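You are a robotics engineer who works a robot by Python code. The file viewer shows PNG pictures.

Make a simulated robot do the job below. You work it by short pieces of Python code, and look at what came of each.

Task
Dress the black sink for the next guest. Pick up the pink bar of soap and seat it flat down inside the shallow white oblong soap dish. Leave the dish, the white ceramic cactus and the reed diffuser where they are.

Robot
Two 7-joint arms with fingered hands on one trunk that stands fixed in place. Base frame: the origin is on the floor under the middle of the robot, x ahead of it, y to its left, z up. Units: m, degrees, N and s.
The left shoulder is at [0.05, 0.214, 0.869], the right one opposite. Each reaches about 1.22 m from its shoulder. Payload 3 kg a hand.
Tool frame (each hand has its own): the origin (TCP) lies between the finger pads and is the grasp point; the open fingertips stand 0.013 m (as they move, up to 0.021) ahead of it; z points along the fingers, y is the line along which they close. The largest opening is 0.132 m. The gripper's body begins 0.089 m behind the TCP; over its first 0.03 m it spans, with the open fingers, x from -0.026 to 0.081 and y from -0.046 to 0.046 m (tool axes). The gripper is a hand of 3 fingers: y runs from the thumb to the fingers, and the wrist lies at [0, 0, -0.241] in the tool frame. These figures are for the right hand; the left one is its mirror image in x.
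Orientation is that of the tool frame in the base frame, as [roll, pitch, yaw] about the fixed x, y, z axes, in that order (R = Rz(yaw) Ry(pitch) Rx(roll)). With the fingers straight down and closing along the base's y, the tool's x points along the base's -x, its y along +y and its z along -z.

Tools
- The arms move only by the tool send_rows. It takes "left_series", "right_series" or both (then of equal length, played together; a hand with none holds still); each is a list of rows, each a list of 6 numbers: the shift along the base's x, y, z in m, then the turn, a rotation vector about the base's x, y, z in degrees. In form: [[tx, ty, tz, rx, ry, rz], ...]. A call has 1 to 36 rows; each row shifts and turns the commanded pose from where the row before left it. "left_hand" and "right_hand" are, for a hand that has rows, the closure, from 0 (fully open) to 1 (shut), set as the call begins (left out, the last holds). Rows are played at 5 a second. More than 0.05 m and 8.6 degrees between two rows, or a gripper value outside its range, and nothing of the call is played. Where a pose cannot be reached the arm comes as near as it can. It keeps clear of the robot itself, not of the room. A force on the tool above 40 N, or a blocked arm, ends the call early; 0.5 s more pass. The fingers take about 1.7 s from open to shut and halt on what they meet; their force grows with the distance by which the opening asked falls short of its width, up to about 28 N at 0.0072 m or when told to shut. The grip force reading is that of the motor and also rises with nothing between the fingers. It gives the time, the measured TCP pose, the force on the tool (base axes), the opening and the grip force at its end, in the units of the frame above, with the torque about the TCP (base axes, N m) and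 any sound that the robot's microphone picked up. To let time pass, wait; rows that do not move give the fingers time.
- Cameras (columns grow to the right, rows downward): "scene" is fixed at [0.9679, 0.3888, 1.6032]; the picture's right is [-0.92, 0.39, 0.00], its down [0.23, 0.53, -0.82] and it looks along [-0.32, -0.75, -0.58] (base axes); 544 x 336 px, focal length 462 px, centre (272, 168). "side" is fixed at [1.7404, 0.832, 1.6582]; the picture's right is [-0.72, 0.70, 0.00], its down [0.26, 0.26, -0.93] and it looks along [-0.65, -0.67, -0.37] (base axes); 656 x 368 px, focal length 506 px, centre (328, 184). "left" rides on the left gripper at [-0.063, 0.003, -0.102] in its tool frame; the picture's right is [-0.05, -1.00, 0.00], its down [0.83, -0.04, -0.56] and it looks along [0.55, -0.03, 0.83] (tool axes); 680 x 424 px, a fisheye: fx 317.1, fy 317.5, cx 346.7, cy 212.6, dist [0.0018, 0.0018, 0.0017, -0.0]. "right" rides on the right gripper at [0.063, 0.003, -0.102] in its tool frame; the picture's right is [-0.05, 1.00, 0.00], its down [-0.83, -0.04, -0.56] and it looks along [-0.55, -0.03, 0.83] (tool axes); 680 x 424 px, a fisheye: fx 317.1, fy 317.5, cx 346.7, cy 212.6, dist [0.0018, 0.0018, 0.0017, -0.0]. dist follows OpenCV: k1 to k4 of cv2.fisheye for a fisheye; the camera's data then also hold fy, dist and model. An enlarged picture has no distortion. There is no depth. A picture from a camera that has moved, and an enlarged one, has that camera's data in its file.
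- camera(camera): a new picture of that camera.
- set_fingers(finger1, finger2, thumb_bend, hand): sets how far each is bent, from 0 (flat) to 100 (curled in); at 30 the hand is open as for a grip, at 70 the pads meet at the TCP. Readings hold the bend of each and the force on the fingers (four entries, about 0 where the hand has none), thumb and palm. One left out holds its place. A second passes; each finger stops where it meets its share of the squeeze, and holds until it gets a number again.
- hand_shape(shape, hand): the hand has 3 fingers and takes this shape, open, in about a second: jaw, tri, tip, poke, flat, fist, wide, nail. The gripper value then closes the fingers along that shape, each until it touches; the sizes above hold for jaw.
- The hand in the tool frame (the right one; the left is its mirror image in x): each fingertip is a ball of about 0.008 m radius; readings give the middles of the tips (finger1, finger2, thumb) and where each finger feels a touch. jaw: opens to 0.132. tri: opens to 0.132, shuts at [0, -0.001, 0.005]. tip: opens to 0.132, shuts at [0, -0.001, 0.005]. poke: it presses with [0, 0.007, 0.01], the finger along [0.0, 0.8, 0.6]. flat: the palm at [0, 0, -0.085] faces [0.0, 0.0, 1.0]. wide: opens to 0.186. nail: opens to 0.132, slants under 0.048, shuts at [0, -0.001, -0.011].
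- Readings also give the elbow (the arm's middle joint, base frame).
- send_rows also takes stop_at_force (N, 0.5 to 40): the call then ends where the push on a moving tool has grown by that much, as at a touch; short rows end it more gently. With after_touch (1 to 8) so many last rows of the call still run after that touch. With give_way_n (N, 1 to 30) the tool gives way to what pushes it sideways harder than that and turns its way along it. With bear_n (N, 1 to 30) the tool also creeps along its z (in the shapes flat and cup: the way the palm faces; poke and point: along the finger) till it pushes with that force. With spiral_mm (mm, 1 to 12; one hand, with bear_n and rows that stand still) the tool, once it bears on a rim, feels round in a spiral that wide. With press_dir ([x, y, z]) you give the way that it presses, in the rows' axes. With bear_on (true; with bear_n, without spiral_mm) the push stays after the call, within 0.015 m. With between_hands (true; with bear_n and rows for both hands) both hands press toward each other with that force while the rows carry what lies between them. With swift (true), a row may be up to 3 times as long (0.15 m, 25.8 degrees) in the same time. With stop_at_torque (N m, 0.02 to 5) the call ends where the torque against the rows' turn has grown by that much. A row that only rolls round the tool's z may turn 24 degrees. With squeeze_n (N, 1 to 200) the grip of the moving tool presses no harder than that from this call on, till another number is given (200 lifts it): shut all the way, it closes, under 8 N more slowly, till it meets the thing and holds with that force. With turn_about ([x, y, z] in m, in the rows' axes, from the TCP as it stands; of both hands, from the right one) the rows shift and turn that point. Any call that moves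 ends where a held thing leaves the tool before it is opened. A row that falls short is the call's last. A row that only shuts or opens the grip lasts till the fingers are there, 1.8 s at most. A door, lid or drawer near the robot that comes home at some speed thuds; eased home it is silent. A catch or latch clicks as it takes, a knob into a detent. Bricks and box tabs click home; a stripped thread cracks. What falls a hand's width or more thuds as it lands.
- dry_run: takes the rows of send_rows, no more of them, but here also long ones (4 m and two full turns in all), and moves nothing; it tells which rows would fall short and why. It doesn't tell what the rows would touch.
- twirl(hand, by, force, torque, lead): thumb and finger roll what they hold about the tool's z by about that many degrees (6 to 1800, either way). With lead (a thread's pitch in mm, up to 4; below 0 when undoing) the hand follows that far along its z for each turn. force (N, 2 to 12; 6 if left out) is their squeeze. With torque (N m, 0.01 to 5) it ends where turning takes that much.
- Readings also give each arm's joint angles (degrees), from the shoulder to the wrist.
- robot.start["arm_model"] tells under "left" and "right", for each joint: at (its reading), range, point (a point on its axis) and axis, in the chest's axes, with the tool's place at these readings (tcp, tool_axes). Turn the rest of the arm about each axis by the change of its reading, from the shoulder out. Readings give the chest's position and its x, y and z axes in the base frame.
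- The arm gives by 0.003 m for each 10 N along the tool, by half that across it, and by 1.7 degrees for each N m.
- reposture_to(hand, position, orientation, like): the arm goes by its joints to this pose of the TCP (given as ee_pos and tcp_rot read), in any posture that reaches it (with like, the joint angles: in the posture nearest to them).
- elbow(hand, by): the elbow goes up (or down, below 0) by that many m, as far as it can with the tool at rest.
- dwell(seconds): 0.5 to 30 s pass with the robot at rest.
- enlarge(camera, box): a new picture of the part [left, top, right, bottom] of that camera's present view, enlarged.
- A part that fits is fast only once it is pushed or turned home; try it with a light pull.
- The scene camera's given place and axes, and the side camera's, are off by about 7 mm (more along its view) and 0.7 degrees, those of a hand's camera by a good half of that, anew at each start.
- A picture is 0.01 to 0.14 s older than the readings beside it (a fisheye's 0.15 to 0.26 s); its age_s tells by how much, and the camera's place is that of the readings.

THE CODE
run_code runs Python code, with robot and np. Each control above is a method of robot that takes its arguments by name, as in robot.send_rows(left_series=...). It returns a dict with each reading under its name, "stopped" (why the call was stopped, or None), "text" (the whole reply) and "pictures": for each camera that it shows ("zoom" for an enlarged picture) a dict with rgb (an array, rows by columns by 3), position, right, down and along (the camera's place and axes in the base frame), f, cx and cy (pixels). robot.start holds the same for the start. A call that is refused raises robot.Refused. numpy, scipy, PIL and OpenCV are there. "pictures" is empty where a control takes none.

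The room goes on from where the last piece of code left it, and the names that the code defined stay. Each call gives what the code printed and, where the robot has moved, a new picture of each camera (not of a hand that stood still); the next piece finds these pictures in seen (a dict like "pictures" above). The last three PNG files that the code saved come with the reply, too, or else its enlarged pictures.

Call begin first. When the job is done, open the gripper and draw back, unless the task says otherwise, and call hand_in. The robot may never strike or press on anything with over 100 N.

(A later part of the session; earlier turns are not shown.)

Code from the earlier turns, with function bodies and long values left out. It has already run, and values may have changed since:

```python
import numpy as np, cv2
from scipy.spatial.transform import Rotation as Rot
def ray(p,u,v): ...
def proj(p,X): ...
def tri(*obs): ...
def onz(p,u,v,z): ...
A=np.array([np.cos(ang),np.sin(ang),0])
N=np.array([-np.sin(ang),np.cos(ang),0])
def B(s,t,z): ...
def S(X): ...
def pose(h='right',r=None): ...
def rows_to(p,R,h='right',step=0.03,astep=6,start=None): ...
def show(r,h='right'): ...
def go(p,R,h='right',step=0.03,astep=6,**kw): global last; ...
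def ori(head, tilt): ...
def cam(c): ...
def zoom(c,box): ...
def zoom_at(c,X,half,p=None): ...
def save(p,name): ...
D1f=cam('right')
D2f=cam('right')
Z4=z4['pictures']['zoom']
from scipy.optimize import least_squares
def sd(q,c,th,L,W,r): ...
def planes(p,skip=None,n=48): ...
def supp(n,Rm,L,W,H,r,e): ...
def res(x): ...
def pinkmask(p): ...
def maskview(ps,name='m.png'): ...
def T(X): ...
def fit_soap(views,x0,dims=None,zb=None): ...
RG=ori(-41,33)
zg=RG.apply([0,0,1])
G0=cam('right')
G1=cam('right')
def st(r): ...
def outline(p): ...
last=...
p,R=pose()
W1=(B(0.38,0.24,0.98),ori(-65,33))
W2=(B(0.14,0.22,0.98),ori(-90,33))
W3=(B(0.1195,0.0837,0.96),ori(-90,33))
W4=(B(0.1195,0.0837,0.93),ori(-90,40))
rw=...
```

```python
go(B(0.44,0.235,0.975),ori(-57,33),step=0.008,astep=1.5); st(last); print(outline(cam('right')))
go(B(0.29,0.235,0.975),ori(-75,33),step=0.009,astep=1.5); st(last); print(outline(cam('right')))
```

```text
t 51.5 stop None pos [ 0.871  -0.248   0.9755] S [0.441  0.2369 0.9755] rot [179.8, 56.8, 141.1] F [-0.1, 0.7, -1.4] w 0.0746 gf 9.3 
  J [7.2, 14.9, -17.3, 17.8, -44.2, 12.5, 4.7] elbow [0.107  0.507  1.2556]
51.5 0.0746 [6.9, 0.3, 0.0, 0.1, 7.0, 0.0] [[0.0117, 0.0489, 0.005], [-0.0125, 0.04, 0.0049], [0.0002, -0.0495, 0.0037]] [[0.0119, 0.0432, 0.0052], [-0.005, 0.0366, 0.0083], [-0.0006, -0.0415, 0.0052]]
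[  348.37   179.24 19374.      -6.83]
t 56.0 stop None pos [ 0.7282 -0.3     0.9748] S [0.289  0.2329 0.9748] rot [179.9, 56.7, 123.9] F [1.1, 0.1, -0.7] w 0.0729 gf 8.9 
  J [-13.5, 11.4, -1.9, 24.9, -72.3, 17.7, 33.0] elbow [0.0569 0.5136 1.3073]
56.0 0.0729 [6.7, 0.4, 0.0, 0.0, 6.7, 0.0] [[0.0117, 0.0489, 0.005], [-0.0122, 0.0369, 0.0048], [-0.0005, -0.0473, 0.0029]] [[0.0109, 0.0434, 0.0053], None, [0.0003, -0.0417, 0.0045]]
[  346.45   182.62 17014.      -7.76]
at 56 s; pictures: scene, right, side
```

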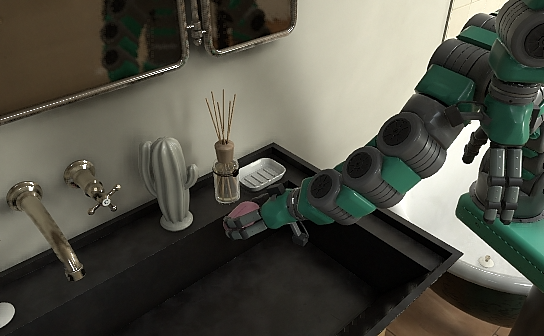

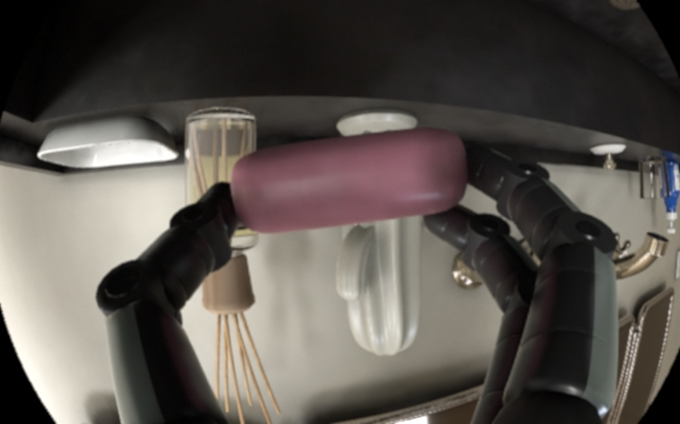

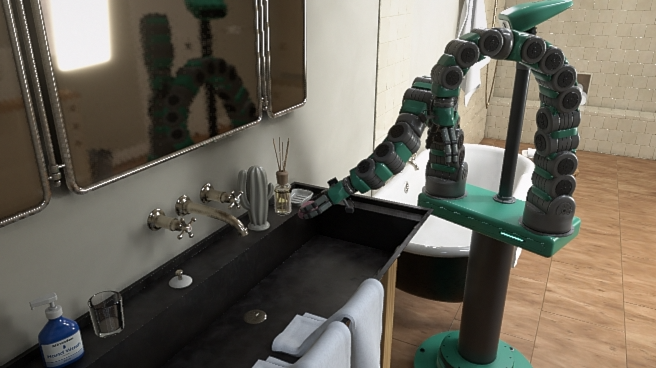

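```python
print(last['left_ft_force'],last['left_ee_pos'],last['right_elbow'])
pl,Rl=pose('left')
print(robot.dry_run(left_series=rows_to(pl+[-0.02,0.2,0.02],Rl,'left'))['text'])
go(pl+[-0.02,0.2,0.02],Rl,'left',step=0.03); st(last); print(outline(cam('right')))
```

```text
[0.4, -0.6, 0.4] [0.4375, -0.0071, 1.1665] [0.419, -0.1075, 1.3073]
every row is in reach
left fingertips at the last pose, as now bent (base frame): [[0.46, 0.253, 1.183], [0.439, 0.264, 1.183], [0.382, 0.126, 1.184]]
t 57.9 stop None pos [0.4156 0.1924 1.187 ] S [0.1488 0.7991 1.187 ] rot [-179.9, 0.2, 152.9] F [-0.1, 0.0, 0.0] w 0.1318 gf 0.1 
  J [-18.4, -1.7, 9.2, 20.9, -18.5, 33.7, 79.3] elbow [-0.0578  0.9442  1.4949]
57.9 0.0729 [6.6, 0.2, 0.0, 0.1, 6.7, 0.0] [[0.0117, 0.0489, 0.005], [-0.0122, 0.0369, 0.0048], [-0.0005, -0.0473, 0.0029]] [[0.0107, 0.0429, 0.0048], None, [0.0003, -0.0419, 0.0039]]
[  344.82   183.65 16365.      -7.52]
at 58 s; pictures: scene, left, side
```

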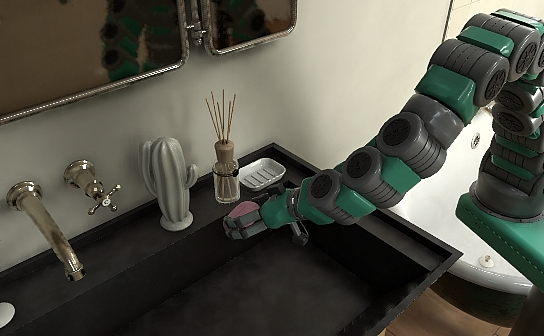

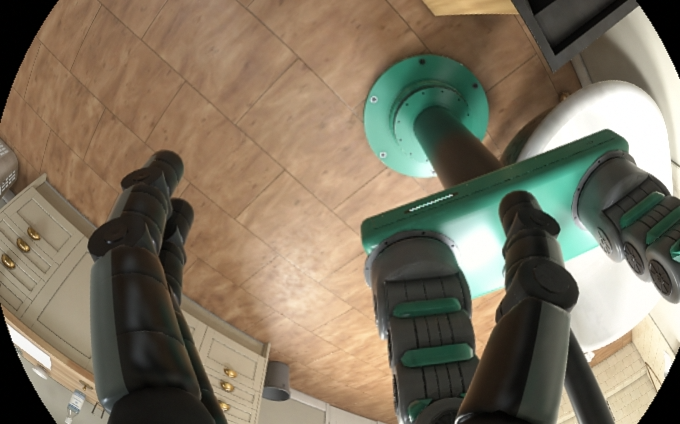

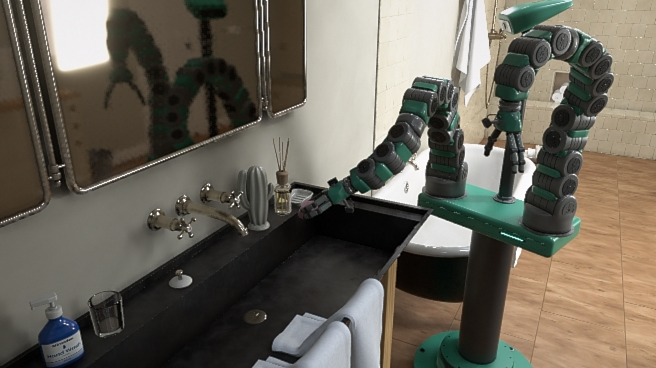

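```python
go(B(0.125,0.185,0.972),ori(-87,33),step=0.008,astep=1.2); st(last)
last=robot.dwell(seconds=0.6); show(last)
G2=cam('right'); print(outline(G2))
p,R=pose()
def on_tool_x(P,u,v,x):
    o,d=ray(P,u,v); o=R.inv().apply(o-p); d=R.inv().apply(d); return o+d*(x-o[0])/d[0]
for nm,uv,x in [('pip outer',(615,240),0.021),('prox outer',(616,340),0.018),('dip outer',(547,168),0.021),('thumb pip',(98,295),0.011),('thumb dip',(173,222),0.01)]:
    print(nm,on_tool_x(G2,*uv,x))
X,e=tri((D2f,490,280),(Z4,587,526)); print('seal',S(X),e)
X,e=tri((D2f,450,238),(Z4,487,412),(D1f,335,300)); print('bottle base',S(X),e)
save(zoom('scene',[200,135,330,225]),'sc.png'); save(zoom('side',[265,160,365,225]),'sd.png')
```

```text
t 62.6 stop None pos [ 0.5871 -0.3972  0.9721] S [0.1244 0.1855 0.9721] rot [179.9, 57.0, 111.2] F [-1.0, 0.8, -0.7] w 0.0729 gf 8.5 
  J [-7.4, 7.3, -4.6, 31.0, -71.8, 16.9, 47.2] elbow [-0.0101  0.5018  1.3315]
62.6 0.0729 [6.4, 0.2, 0.1, 0.1, 6.5, 0.0] [[0.0117, 0.0489, 0.005], [-0.0122, 0.0369, 0.0048], [-0.0005, -0.0473, 0.0029]] [[0.0118, 0.0443, 0.0044], None, [0.0, -0.0407, 0.004]]
t 63.2 stop None pos [ 0.5872 -0.397   0.972 ] S [0.1246 0.1857 0.972 ] rot [179.9, 57.1, 111.2] F [0.8, 0.1, -0.9] w 0.0729 gf 9.0 
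  J [-7.4, 7.3, -4.5, 30.9, -71.7, 17.0, 47.1] elbow [-0.0101  0.5018  1.3315]
[  341.14   183.56 17287.      -5.39]
pip outer [ 0.021   0.0695 -0.0583]
prox outer [ 0.018   0.0526 -0.083 ]
dip outer [ 0.021   0.0703 -0.0188]
thumb pip [ 0.011  -0.0664 -0.0614]
thumb dip [ 0.01   -0.0572 -0.0257]
seal [0.222  0.1215 0.987 ] [0.0004 0.0004]
bottle base [0.2284 0.0888 0.8994] [0.0022 0.0026 0.0046]
at 63 s; pictures: scene, right, side, sc.png, sd.png
```

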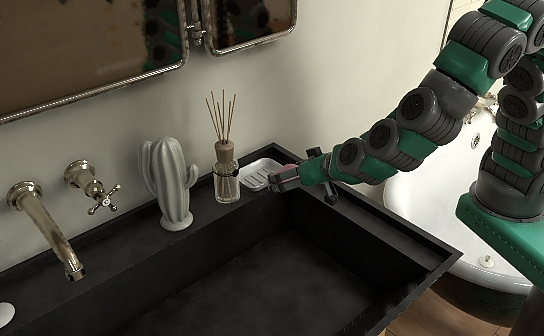

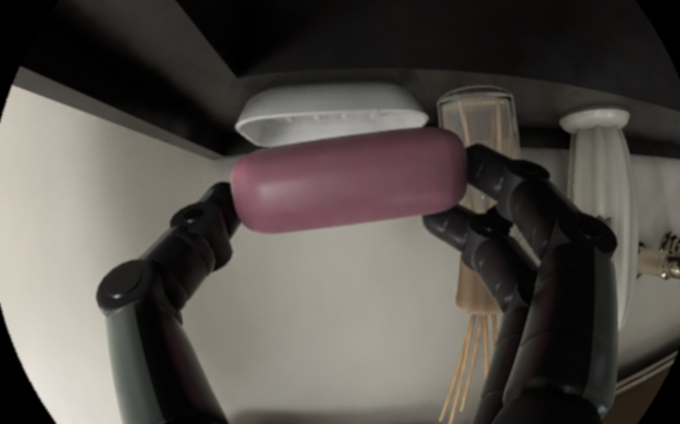

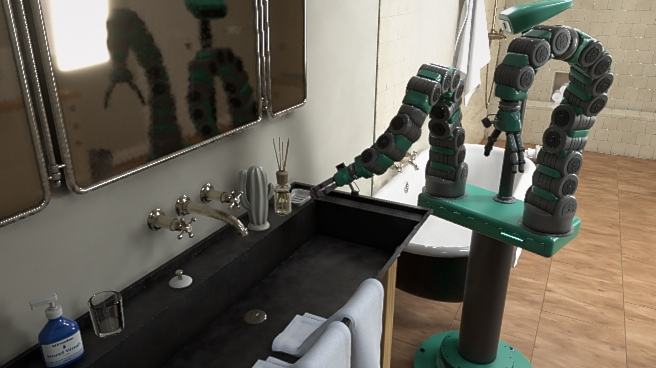

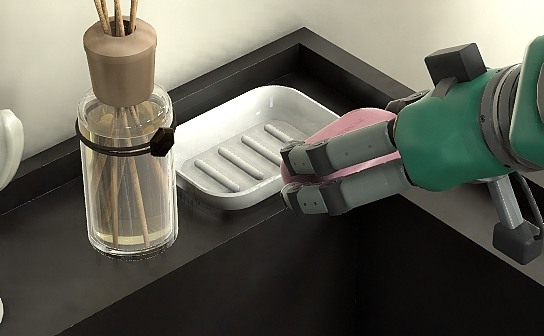

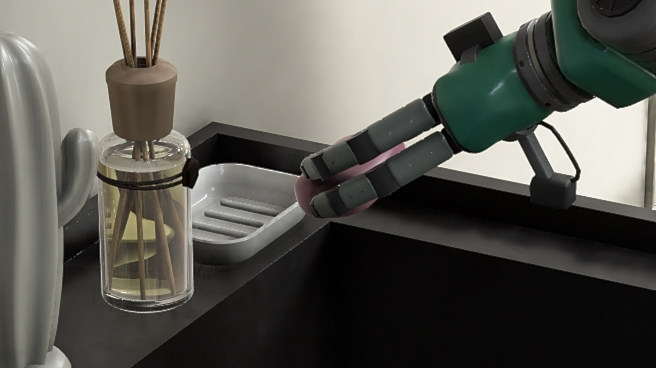

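```python
def pinkmask(p):
    im=cv2.GaussianBlur(p['rgb'],(0,0),1.0).astype(int); m=((im[...,0]-im[...,1]>17)&(im[...,2]-im[...,1]>0)&(im[...,0]>50)).astype(np.uint8)
    m=cv2.morphologyEx(m,cv2.MORPH_OPEN,np.ones((7,7)))
    n,l,st_,_=cv2.connectedComponentsWithStats(m); k=1+np.argmax(st_[1:,4]); return (l==k).astype(np.uint8)
DIM=np.array([0.0885,0.055,0.030,0.022,0.0097])
def fit6(P,c0,hd0=0):
    pl=planes(P,n=72)
    def res(x):
        c=B(*x[:3]); Rm=Rot.from_euler('xyz',[x[3],x[4],x[5]+18.5],degrees=True).as_matrix()
        return np.array([n@(c-o)+supp(n,Rm,*DIM) for o,n in pl])
    best=None
    for r0 in (-15,0,15):
        f=least_squares(res,list(c0)+[r0,0,hd0],x_scale=[1,1,1,1000,1000,1000]); print(f.x,np.std(f.fun))
        if best is None or f.cost<best.cost: best=f
    return best.x
G2z=zoom('right',[200,80,500,290]); 
im=G2z['rgb'].copy(); cs,_=cv2.findContours(pinkmask(G2z),cv2.RETR_EXTERNAL,cv2.CHAIN_APPROX_NONE); cv2.drawContours(im,cs,-1,(0,255,0),1); save(im,'g.png')
x=fit6(G2z,S(p)+[0,-0.004,-0.008],3)
print([S(p+R.apply(t)) for t in last['right_fingertips']])
```

```text
[ 0.1266  0.1835  0.9634 10.5241  4.3184  6.5505] 0.00017776918037141348
[ 0.1266  0.1835  0.9634 10.5237  4.3185  6.5502] 0.00017776926406859665
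[ 0.1266  0.1835  0.9634 10.5245  4.3184  6.5506] 0.00017776910586360438
[array([0.1733, 0.1902, 0.9595]), array([0.1619, 0.1768, 0.9797]), array([0.0774, 0.1807, 0.9708])]
at 63 s; pictures: g.png
```

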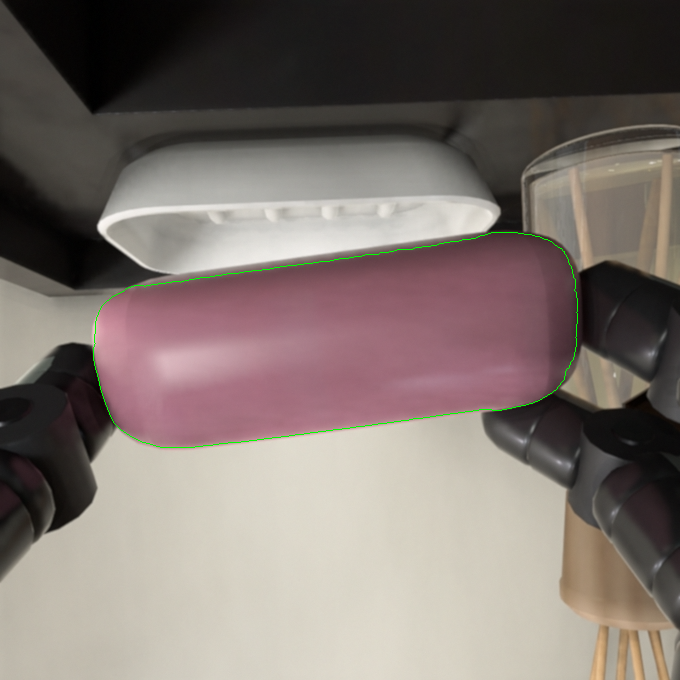

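```python
def soapR(roll,pitch,hd): return Rot.from_euler('xyz',[roll,pitch,hd+18.5],degrees=True)
def set_hold(x):
    global cT,RT
    p,R=pose(); cT=R.inv().apply(B(*x[:3])-p); RT=R.inv()*soapR(*x[3:6])
def tool_for(s,t,z,roll,pitch,hd):
    Rt=soapR(roll,pitch,hd)*RT.inv(); return B(s,t,z)-Rt.apply(cT),Rt
set_hold(x)
a=tool_for(0.117,0.15,0.958,8,0,-0.4); b=tool_for(0.117,0.0837,0.955,8,0,-0.4)
print(S(b[0]),robot.dry_run(right_series=rows_to(*a)+rows_to(*b,start=a))['text'])
go(*a,step=0.006,astep=1.0); st(last)
go(*b,step=0.005,astep=1.0,stop_at_force=3); st(last)
last=robot.dwell(seconds=0.6); show(last)
def rim_pts(c=(0.1194,0.0837),L=0.1264,W=0.0916,r=0.025,z=0.9208):
    out=[]
    for k,(sx,sy) in enumerate([(1,1),(-1,1),(-1,-1),(1,-1)]):
        for a in np.radians(np.linspace(90*k,90*k+90,7)): out.append(B(c[0]+sx*(L/2-r)+r*np.cos(a),c[1]+sy*(W/2-r)+r*np.sin(a),z))
    return out
def overlay(P,name,pts):
    im=P['rgb'].copy()
    for X in pts: cv2.circle(im,tuple(int(round(a)) for a in proj(P,X)),2,(0,255,0),-1)
    save(im,name)
G3z=zoom('right',[140,0,560,300]); overlay(G3z,'g.png',rim_pts())
p,R=pose(); x=fit6(G3z,S(p+R.apply(cT)),0)
save(zoom('scene',[205,130,325,205]),'sc.png'); save(zoom('side',[265,160,365,225]),'sd.png')
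```

```text
[0.1146 0.0865 0.9633] every row is in reach
right fingertips at the last pose, as now bent (base frame): [[0.658, -0.479, 0.955], [0.647, -0.495, 0.975], [0.564, -0.509, 0.959]]
t 65.4 stop None pos [ 0.5875 -0.431   0.9662] S [0.114  0.1533 0.9662] rot [171.5, 59.1, 97.1] F [-0.1, -0.4, -1.3] w 0.0729 gf 9.2 
  J [-4.1, 8.4, -5.2, 30.4, -72.5, 17.6, 54.7] elbow [0.0056 0.486  1.3203]
65.4 0.0729 [6.5, 0.1, 0.0, 0.1, 6.4, 0.0] [[0.0117, 0.0489, 0.005], [-0.0122, 0.0369, 0.0048], [-0.0005, -0.0473, 0.0029]] [[0.0112, 0.0431, 0.0048], None, [-0.0003, -0.0416, 0.0042]]
t 68.7 stop None pos [ 0.6116 -0.4949  0.9647] S [0.1166 0.0851 0.9647] rot [170.9, 58.6, 96.6] F [-0.3, -0.6, -1.2] w 0.0729 gf 9.1 
  J [5.2, 9.3, -6.4, 29.2, -75.8, 15.6, 52.2] elbow [0.0122 0.4333 1.31  ]
68.7 0.0729 [6.6, 0.0, 0.0, 0.0, 6.5, 0.0] [[0.0117, 0.0489, 0.005], [-0.0122, 0.0369, 0.0048], [-0.0005, -0.0473, 0.0029]] [[0.0111, 0.0443, 0.0046], None, [0.0011, -0.041, 0.0037]]
t 69.3 stop None pos [ 0.6116 -0.4948  0.9645] S [0.1167 0.0852 0.9645] rot [170.9, 58.6, 96.6] F [-0.5, -0.7, -0.9] w 0.0729 gf 9.0 
  J [5.1, 9.3, -6.4, 29.2, -75.8, 15.6, 52.2] elbow [0.0122 0.4333 1.31  ]
[ 0.1172  0.083   0.9557  9.191  -0.2283 -1.8684] 0.00037905569276507794
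[ 0.1172  0.083   0.9557  9.186  -0.2285 -1.8651] 0.0003790580747439806
[ 0.1172  0.083   0.9557  9.1952 -0.2286 -1.866 ] 0.0003790534214650906
at 69 s; pictures: scene, right, side, g.png, sc.png, sd.png
```

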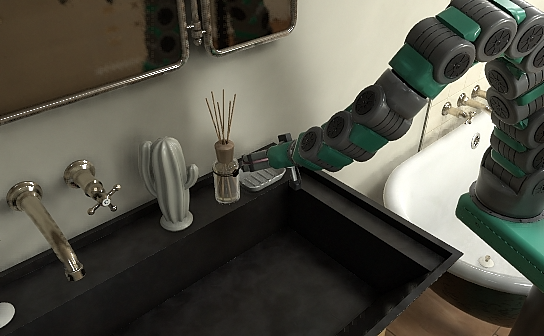

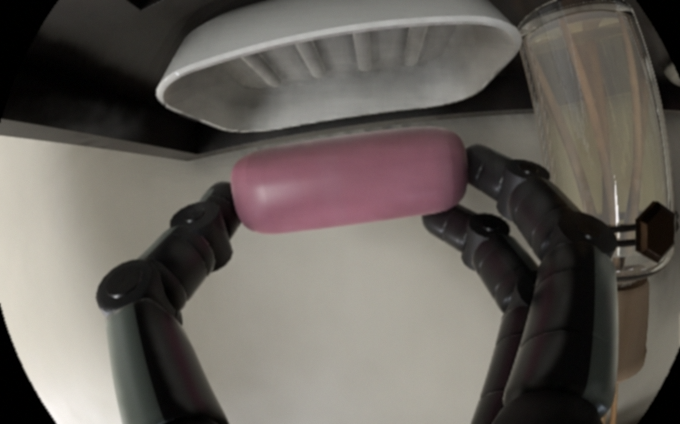

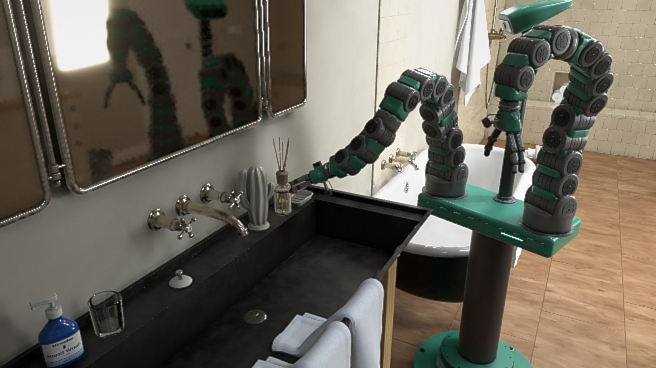

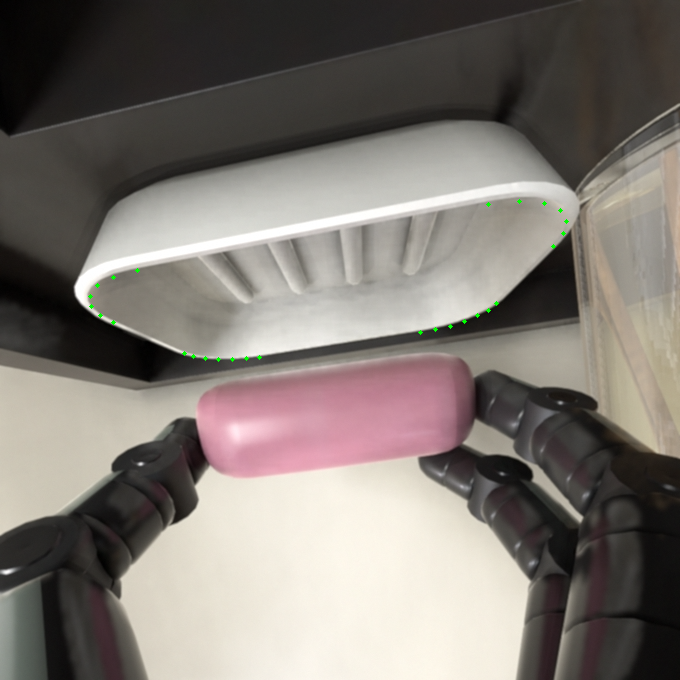

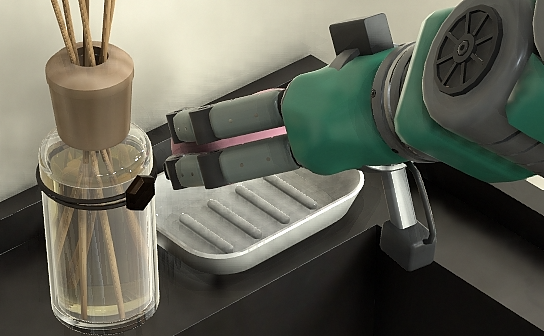

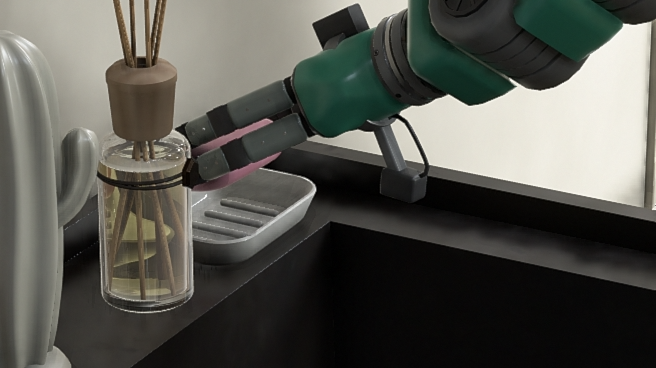

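```python
last=robot.send_rows(right_series=[[0,0,-0.002,0,0,0]]*11,stop_at_force=2.5); show(last); st(last)
last=robot.dwell(seconds=0.6); print(last['right_mean force'])
p,R=pose(); print('soap',S(p+R.apply(cT)),[S(p+R.apply(t)) for t in last['right_fingertips']])
G4z=zoom('right',[120,20,580,320]); overlay(G4z,'g.png',rim_pts())
save(zoom('scene',[215,140,315,202]),'sc.png'); save(zoom('side',[265,160,365,225]),'sd.png')
```

```text
t 71.9 stop None pos [ 0.6117 -0.4937  0.9429] S [0.1171 0.0862 0.9429] rot [170.9, 58.6, 96.6] F [-0.1, 1.0, -0.9] w 0.0729 gf 9.4 
  J [5.8, 10.1, -8.0, 29.4, -75.7, 14.9, 55.8] elbow [0.0236 0.441  1.2927]
71.9 0.0729 [6.5, 0.1, 0.0, 0.0, 6.4, 0.0] [[0.0117, 0.0489, 0.005], [-0.0122, 0.0369, 0.0048], [-0.0005, -0.0473, 0.0029]] [[0.0115, 0.0439, 0.0046], None, [0.0013, -0.0414, 0.0039]]
[-0.02, 0.42, -0.8]
soap [0.1195 0.0835 0.9347] [array([0.1668, 0.0846, 0.9345]), array([0.1523, 0.0734, 0.954 ]), array([0.0699, 0.0867, 0.938 ])]
at 72 s; pictures: scene, right, side, g.png, sc.png, sd.png
```

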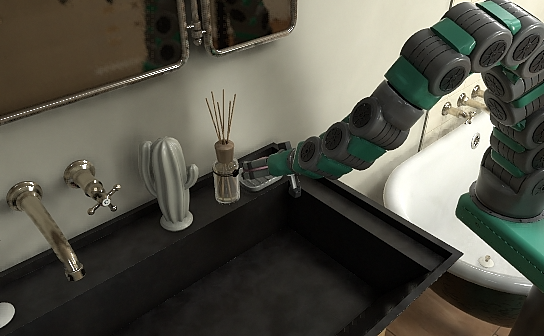

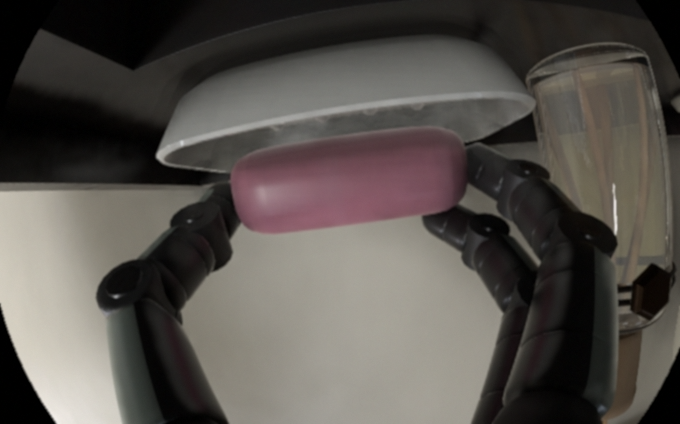

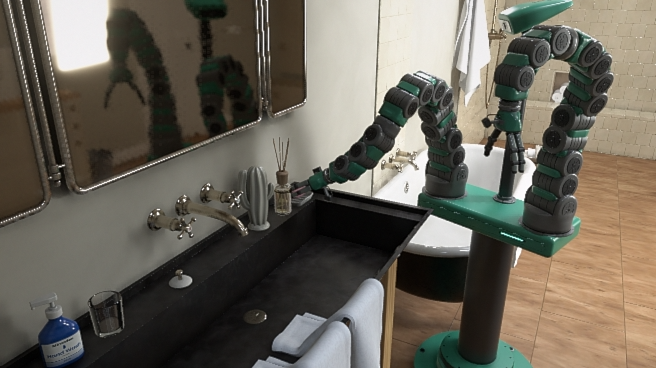

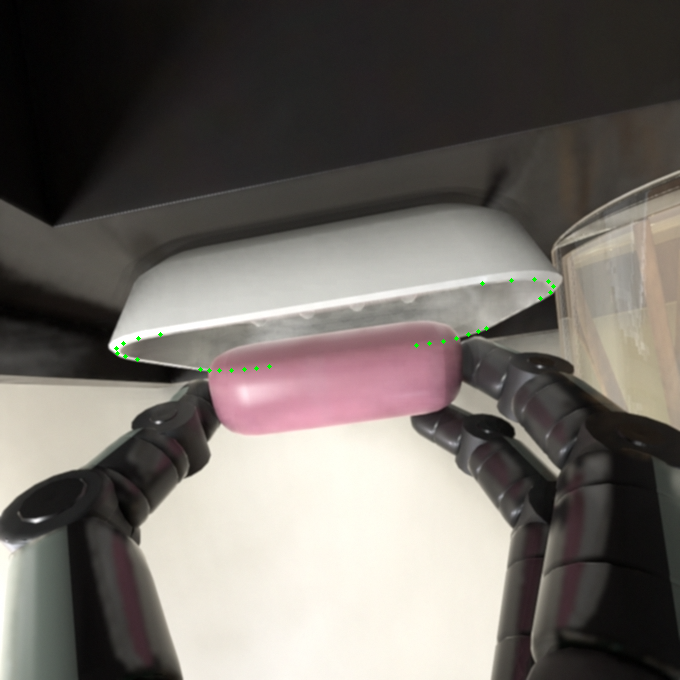

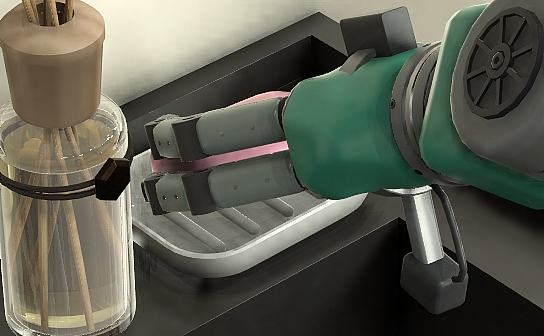

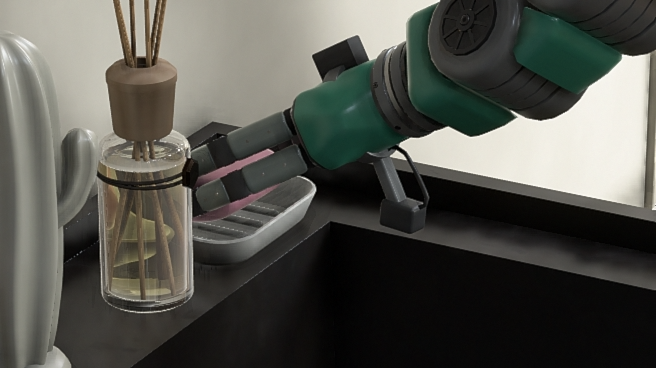

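```python
last=robot.send_rows(right_series=[list(np.r_[-0.001*A+[0,0,-0.001],0,0,0])]+[[0,0,-0.001,0,0,0]]*10,stop_at_force=1.8); show(last); st(last)
last=robot.dwell(seconds=1.0); print(last['right_mean force'],last['right_moment']); st(last)
p,R=pose(); print('soap',S(p+R.apply(cT)),[S(p+R.apply(t)) for t in last['right_fingertips']])
G5z=zoom('right',[120,20,580,320]); overlay(G5z,'g.png',rim_pts())
save(zoom('scene',[215,140,315,202]),'sc.png'); save(zoom('side',[265,160,365,225]),'sd.png')
```

```text
t 75.4 stop stopped in row 11 (right hand): the force on the tool changed by as much as was asked; the commanded pose now lies on the row's line, as far along as the tool got pos [ 0.6105 -0.4946  0.9331] S [0.1157 0.0857 0.9331] rot [170.9, 58.6, 96.8] F [-0.3, -0.2, -1.2] w 0.0729 gf 9.0 
  J [6.2, 10.4, -8.9, 29.5, -75.7, 14.6, 57.7] elbow [0.0287 0.441  1.2853]
75.4 0.0729 [6.8, 0.2, 0.0, 0.0, 7.4, 0.0] [[0.0117, 0.0489, 0.005], [-0.0122, 0.0369, 0.0048], [-0.0005, -0.0473, 0.0029]] [[0.0114, 0.0445, 0.0046], None, [0.0009, -0.0421, 0.0035]]
[0.16, 0.01, 0.0] [-0.05, -0.02, 0.02]
76.4 0.0729 [6.8, 0.2, 0.0, 0.1, 7.3, 0.0] [[0.0117, 0.0489, 0.005], [-0.0122, 0.0369, 0.0048], [-0.0005, -0.0473, 0.0029]] [[0.011, 0.0443, 0.005], None, [0.0009, -0.042, 0.0033]]
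soap [0.1181 0.083  0.9247] [array([0.1654, 0.0838, 0.9244]), array([0.151 , 0.0727, 0.944 ]), array([0.0685, 0.0864, 0.9281])]
at 76 s; pictures: scene, right, side, g.png, sc.png, sd.png
```

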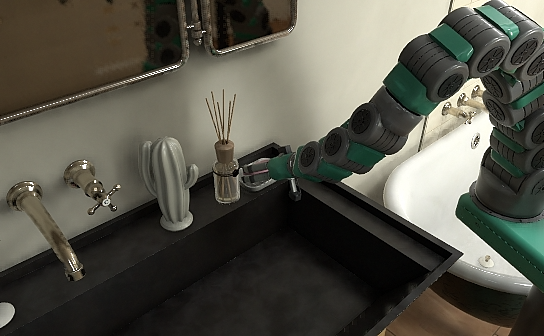

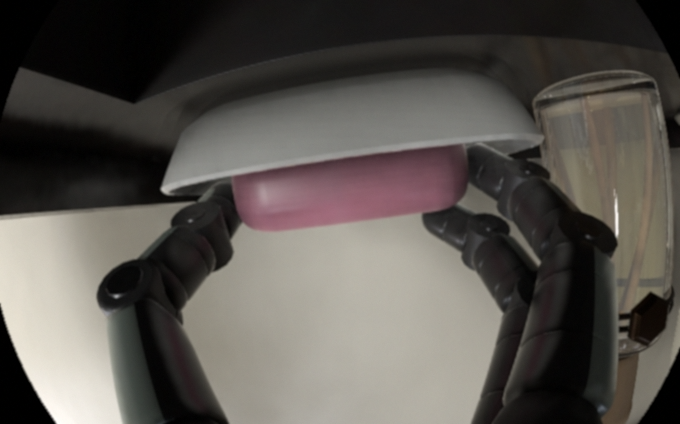

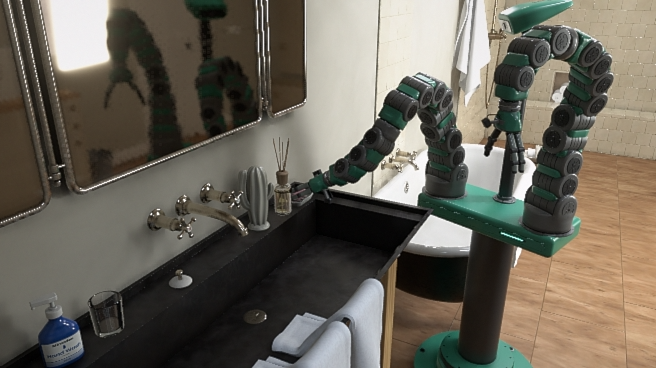

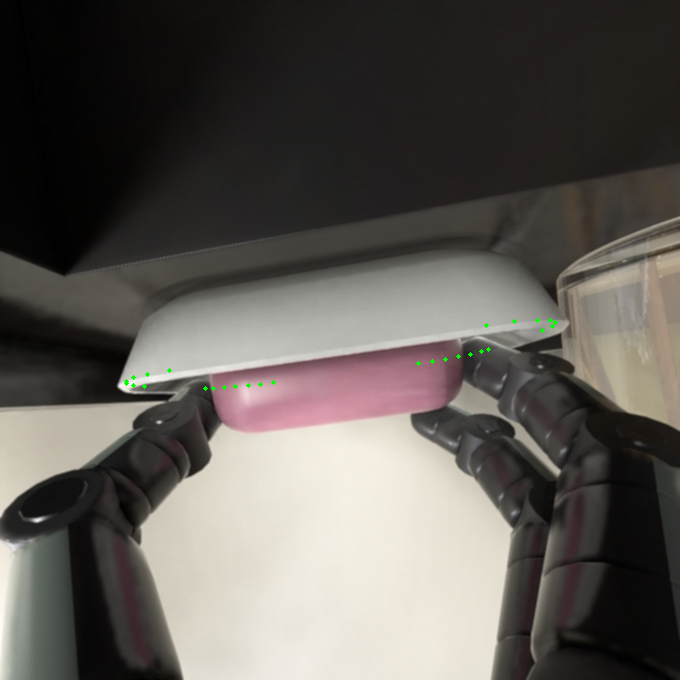

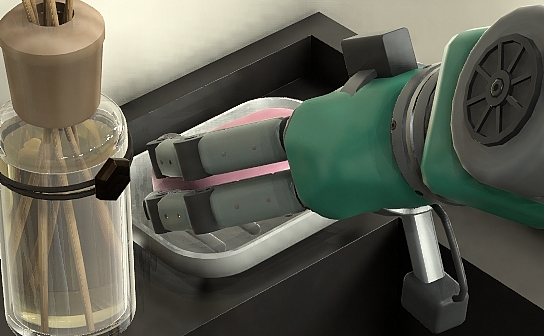

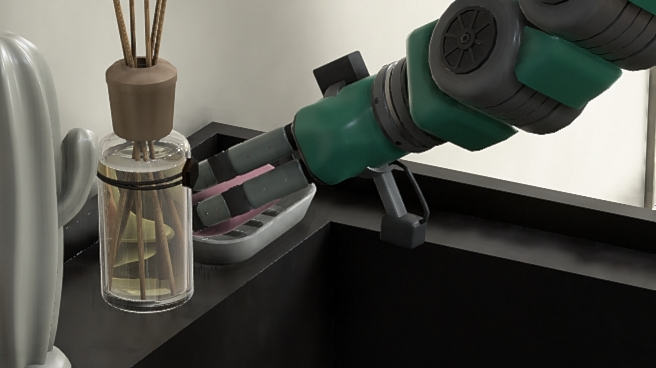

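```python
last=robot.send_rows(right_series=[[0]*6]*6,right_hand=0.325); show(last); st(last); print(last.get('right_mean force'))
p,R=pose(); print([S(p+R.apply(t)) for t in last['right_fingertips']])
G6z=zoom('right',[120,20,580,320]); overlay(G6z,'g.png',rim_pts())
save(zoom('scene',[215,140,315,202]),'sc.png'); save(zoom('side',[265,160,365,225]),'sd.png')
```

```text
t 79.3 stop None pos [ 0.6108 -0.4943  0.9324] S [0.1161 0.0859 0.9324] rot [171.0, 58.8, 96.7] F [-0.4, 1.4, 5.3] w 0.088 gf 0.0 
  J [6.2, 10.4, -8.8, 29.5, -75.7, 14.6, 57.5] elbow [0.0309 0.4396 1.2811]
79.3 0.088 [16.7, 0.1, 0.1, 0.1, 18.0, 0.0] [[0.012, 0.0502, 0.0069], [-0.0113, 0.0517, 0.005], [-0.0001, -0.0515, 0.0036]] [[0.0162, 0.0579, 0.0078], None, [0.0052, -0.059, 0.0057]]
[0.9, 0.44, 1.77]
[array([0.1671, 0.0825, 0.9227]), array([0.1662, 0.0722, 0.9437]), array([0.0648, 0.0864, 0.9265])]
at 79 s; pictures: scene, right, side, g.png, sc.png, sd.png
```

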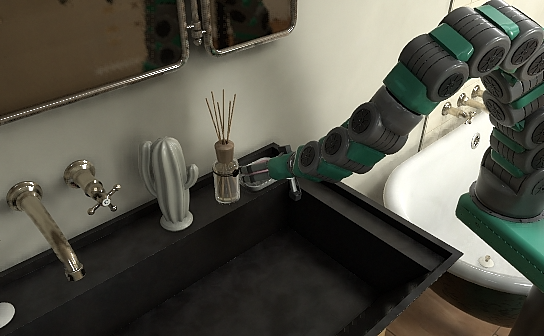

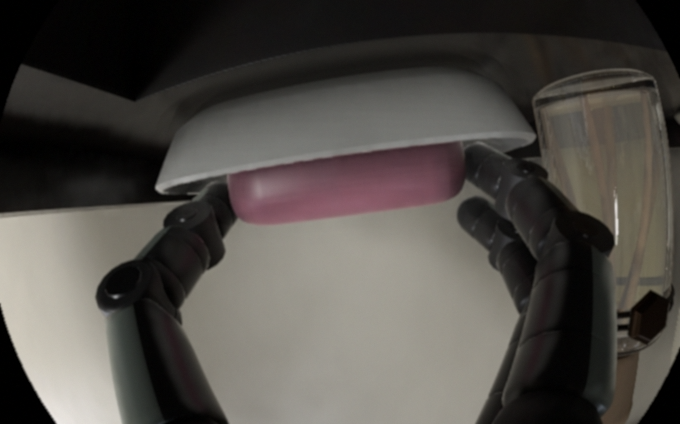

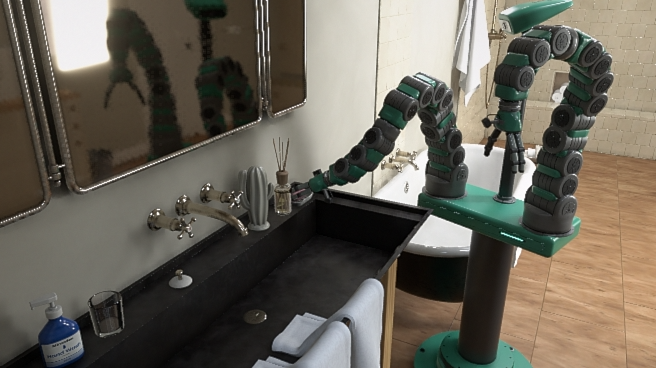

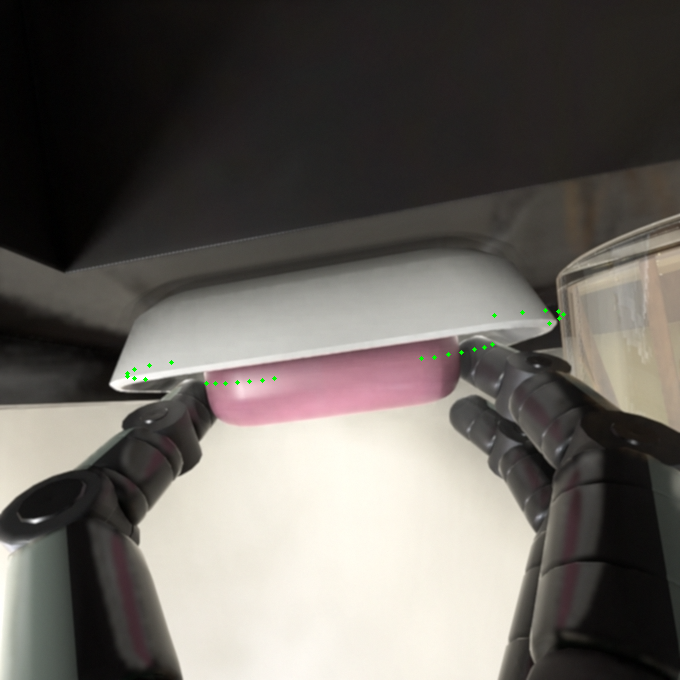

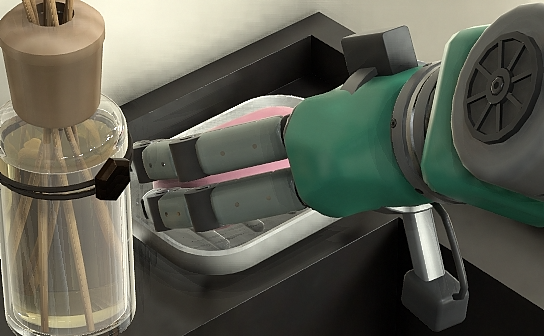

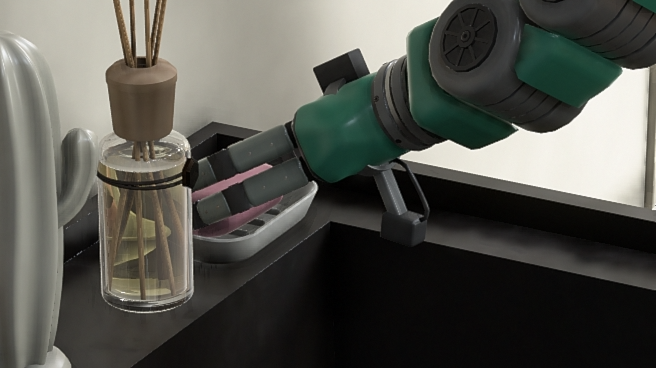

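```python
last=robot.send_rows(right_series=[[0]*6]*5,right_hand=0.364,squeeze_n=2); show(last); st(last); print(last.get('right_mean force'))
last=robot.dwell(seconds=0.6); st(last); print(last.get('right_mean force'))
```

```text
t 81.0 stop None pos [ 0.6095 -0.4935  0.9342] S [0.1151 0.0871 0.9342] rot [170.8, 58.7, 96.4] F [1.4, 0.7, 4.3] w 0.0973 gf 2.7 
  J [6.2, 10.4, -8.9, 29.5, -75.7, 14.6, 57.7] elbow [0.0309 0.4396 1.2811]
81.0 0.0973 [4.1, 0.0, 0.1, 0.0, 2.5, 0.0] [[0.0118, 0.0643, 0.0044], [-0.0118, 0.049, 0.0048], [0.0001, -0.0597, 0.0043]] [[0.0158, 0.068, 0.0099], None, [0.0049, -0.0553, 0.0064]]
[0.74, 0.76, 2.96]
81.5 0.0973 [3.9, 0.0, 0.0, 0.0, 2.6, 0.0] [[0.0118, 0.0643, 0.0044], [-0.0118, 0.049, 0.0048], [0.0001, -0.0597, 0.0043]] [[0.0155, 0.0667, 0.0105], None, [0.0048, -0.0561, 0.0074]]
[0.8, 1.0, 4.32]
at 82 s; pictures: scene, right, side
```

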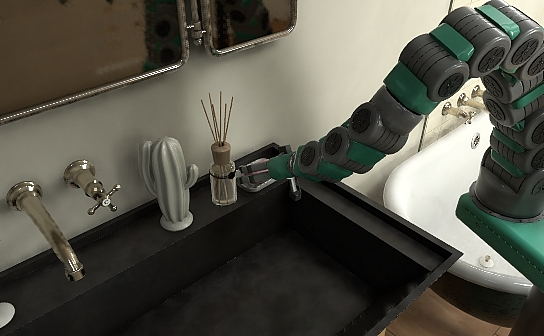

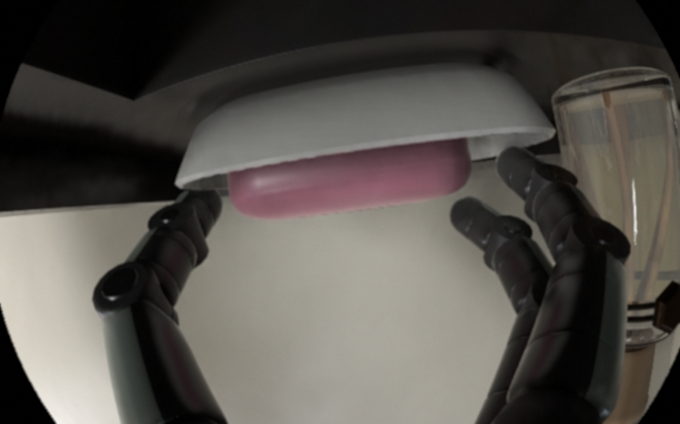

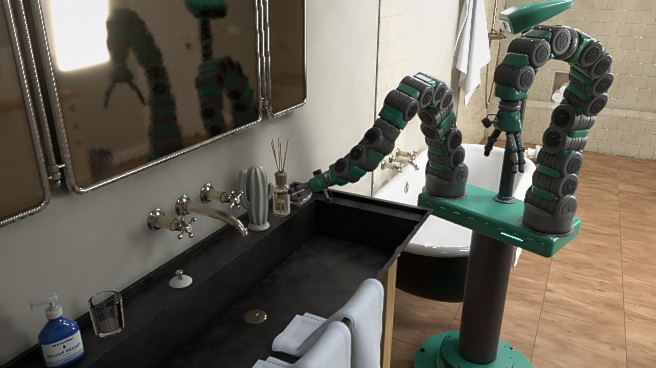

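```python
print(last['text'])
p,R=pose(); print([S(p+R.apply(t)) for t in last['right_fingertips']])
G7z=zoom('right',[150,20,680,400]); overlay(G7z,'g.png',rim_pts())
save(zoom('scene',[200,130,320,220]),'sc.png'); save(zoom('side',[265,160,365,225]),'sd.png')
```

```text
time: 81.5
left_ee_pos: [0.4156, 0.1923, 1.1871]
left_tcp_rot: [-180.0, 0.0, 152.9]
left_ft_force: [0.2, -0.6, -1.3]
left_mean force: [-0.18, 0.12, -0.27]
left_moment: [-0.02, 0.0, 0.03]
left_gripper_width: 0.1318
left_grasp_force: 0.2
left_shape: jaw
left_bend: [30.0, 30.0, 30.0]
left_finger forces: [0.1, 0.0, 0.1, 0.1, 0.0, 0.0]
left_fingertips: [[-0.0126, 0.0739, 0.0046], [0.0116, 0.0737, 0.0042], [0.0004, -0.0751, 0.0037]]
left_joint angles: [-18.4, -1.7, 9.1, 20.9, -18.5, 33.7, 79.3]
left_elbow: [0.176, 0.2634, 1.4934]
right_ee_pos: [0.6095, -0.4936, 0.9343]
right_tcp_rot: [170.8, 58.7, 96.3]
right_ft_force: [0.7, 0.1, 4.7]
right_mean force: [0.8, 1.0, 4.32]
right_moment: [0.01, -0.02, 0.03]
right_gripper_width: 0.0973
right_grasp_force: 2.3
right_shape: jaw
right_bend: [36.0, 45.0, 40.0]
right_finger forces: [3.9, 0.0, 0.0, 0.0, 2.6, 0.0]
right_fingertips: [[0.0118, 0.0643, 0.0044], [-0.0118, 0.049, 0.0048], [0.0001, -0.0597, 0.0043]]
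right_touch: [[0.0155, 0.0667, 0.0105], -, [0.0048, -0.0561, 0.0074]]
right_joint angles: [6.2, 10.4, -8.9, 29.5, -75.7, 14.6, 57.7]
right_elbow: [0.4178, -0.1859, 1.2811]
chest position: [0.0006, 0.0009, 0.9538]
chest axes: [[1.0, 0.0, 0.0], [0.0, 1.0, 0.0], [0.0, 0.0, 1.0]]
[array([0.1801, 0.0844, 0.9273]), array([0.1623, 0.0732, 0.946 ]), array([0.0556, 0.0878, 0.9271])]
at 82 s; pictures: g.png, sc.png, sd.png
```

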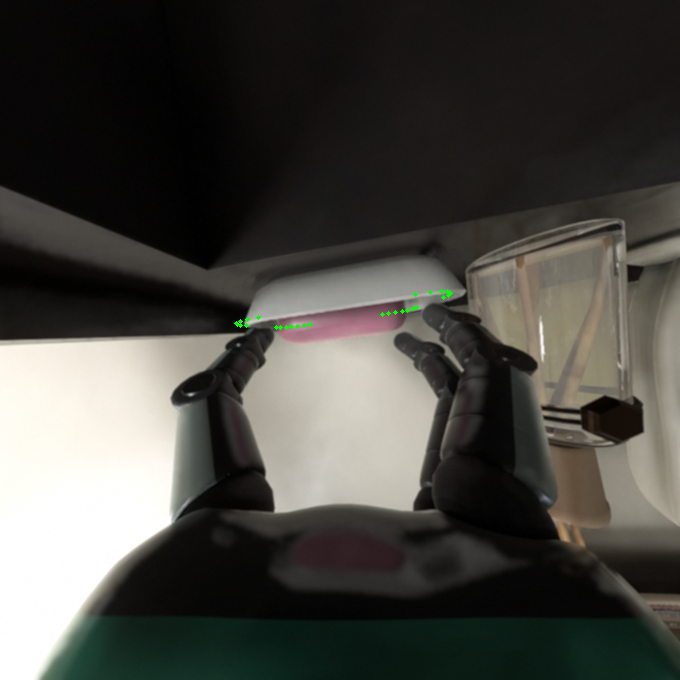

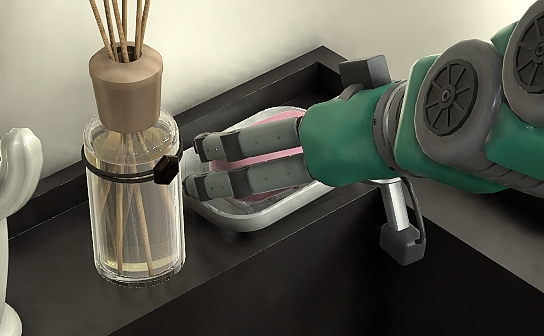

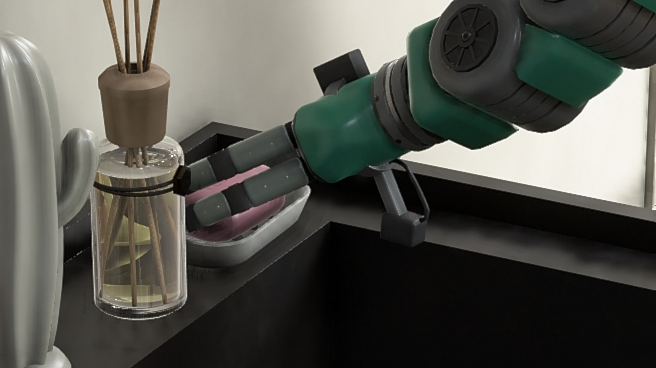

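```python
last=robot.send_rows(right_series=[[0,0,0.006,0,0,0]]+[list(np.r_[-0.001*A+[0,0,0.009],0,0,0])]*4); show(last); st(last)
save(zoom('right',[140,0,560,300]),'g.png')
save(zoom('scene',[200,130,320,220]),'sc.png')
```

```text
t 82.5 stop stopped in row 3 (right hand): the held thing left the tool; the commanded pose is now the measured one pos [ 0.609  -0.4958  0.9435] S [0.1139 0.0851 0.9435] rot [170.9, 58.7, 96.6] F [-0.4, 0.4, -0.5] w 0.0895 gf 1.0 
  J [6.1, 10.0, -8.5, 29.5, -75.2, 14.7, 55.9] elbow [0.0222 0.4382 1.2918]
82.5 0.0895 [0.1, 0.1, 0.1, 0.1, 0.1, 0.0] [[0.0125, 0.0545, 0.0048], [-0.0118, 0.049, 0.0048], [0.0005, -0.0531, 0.0042]] None
at 83 s; pictures: scene, right, side, g.png, sc.png
```

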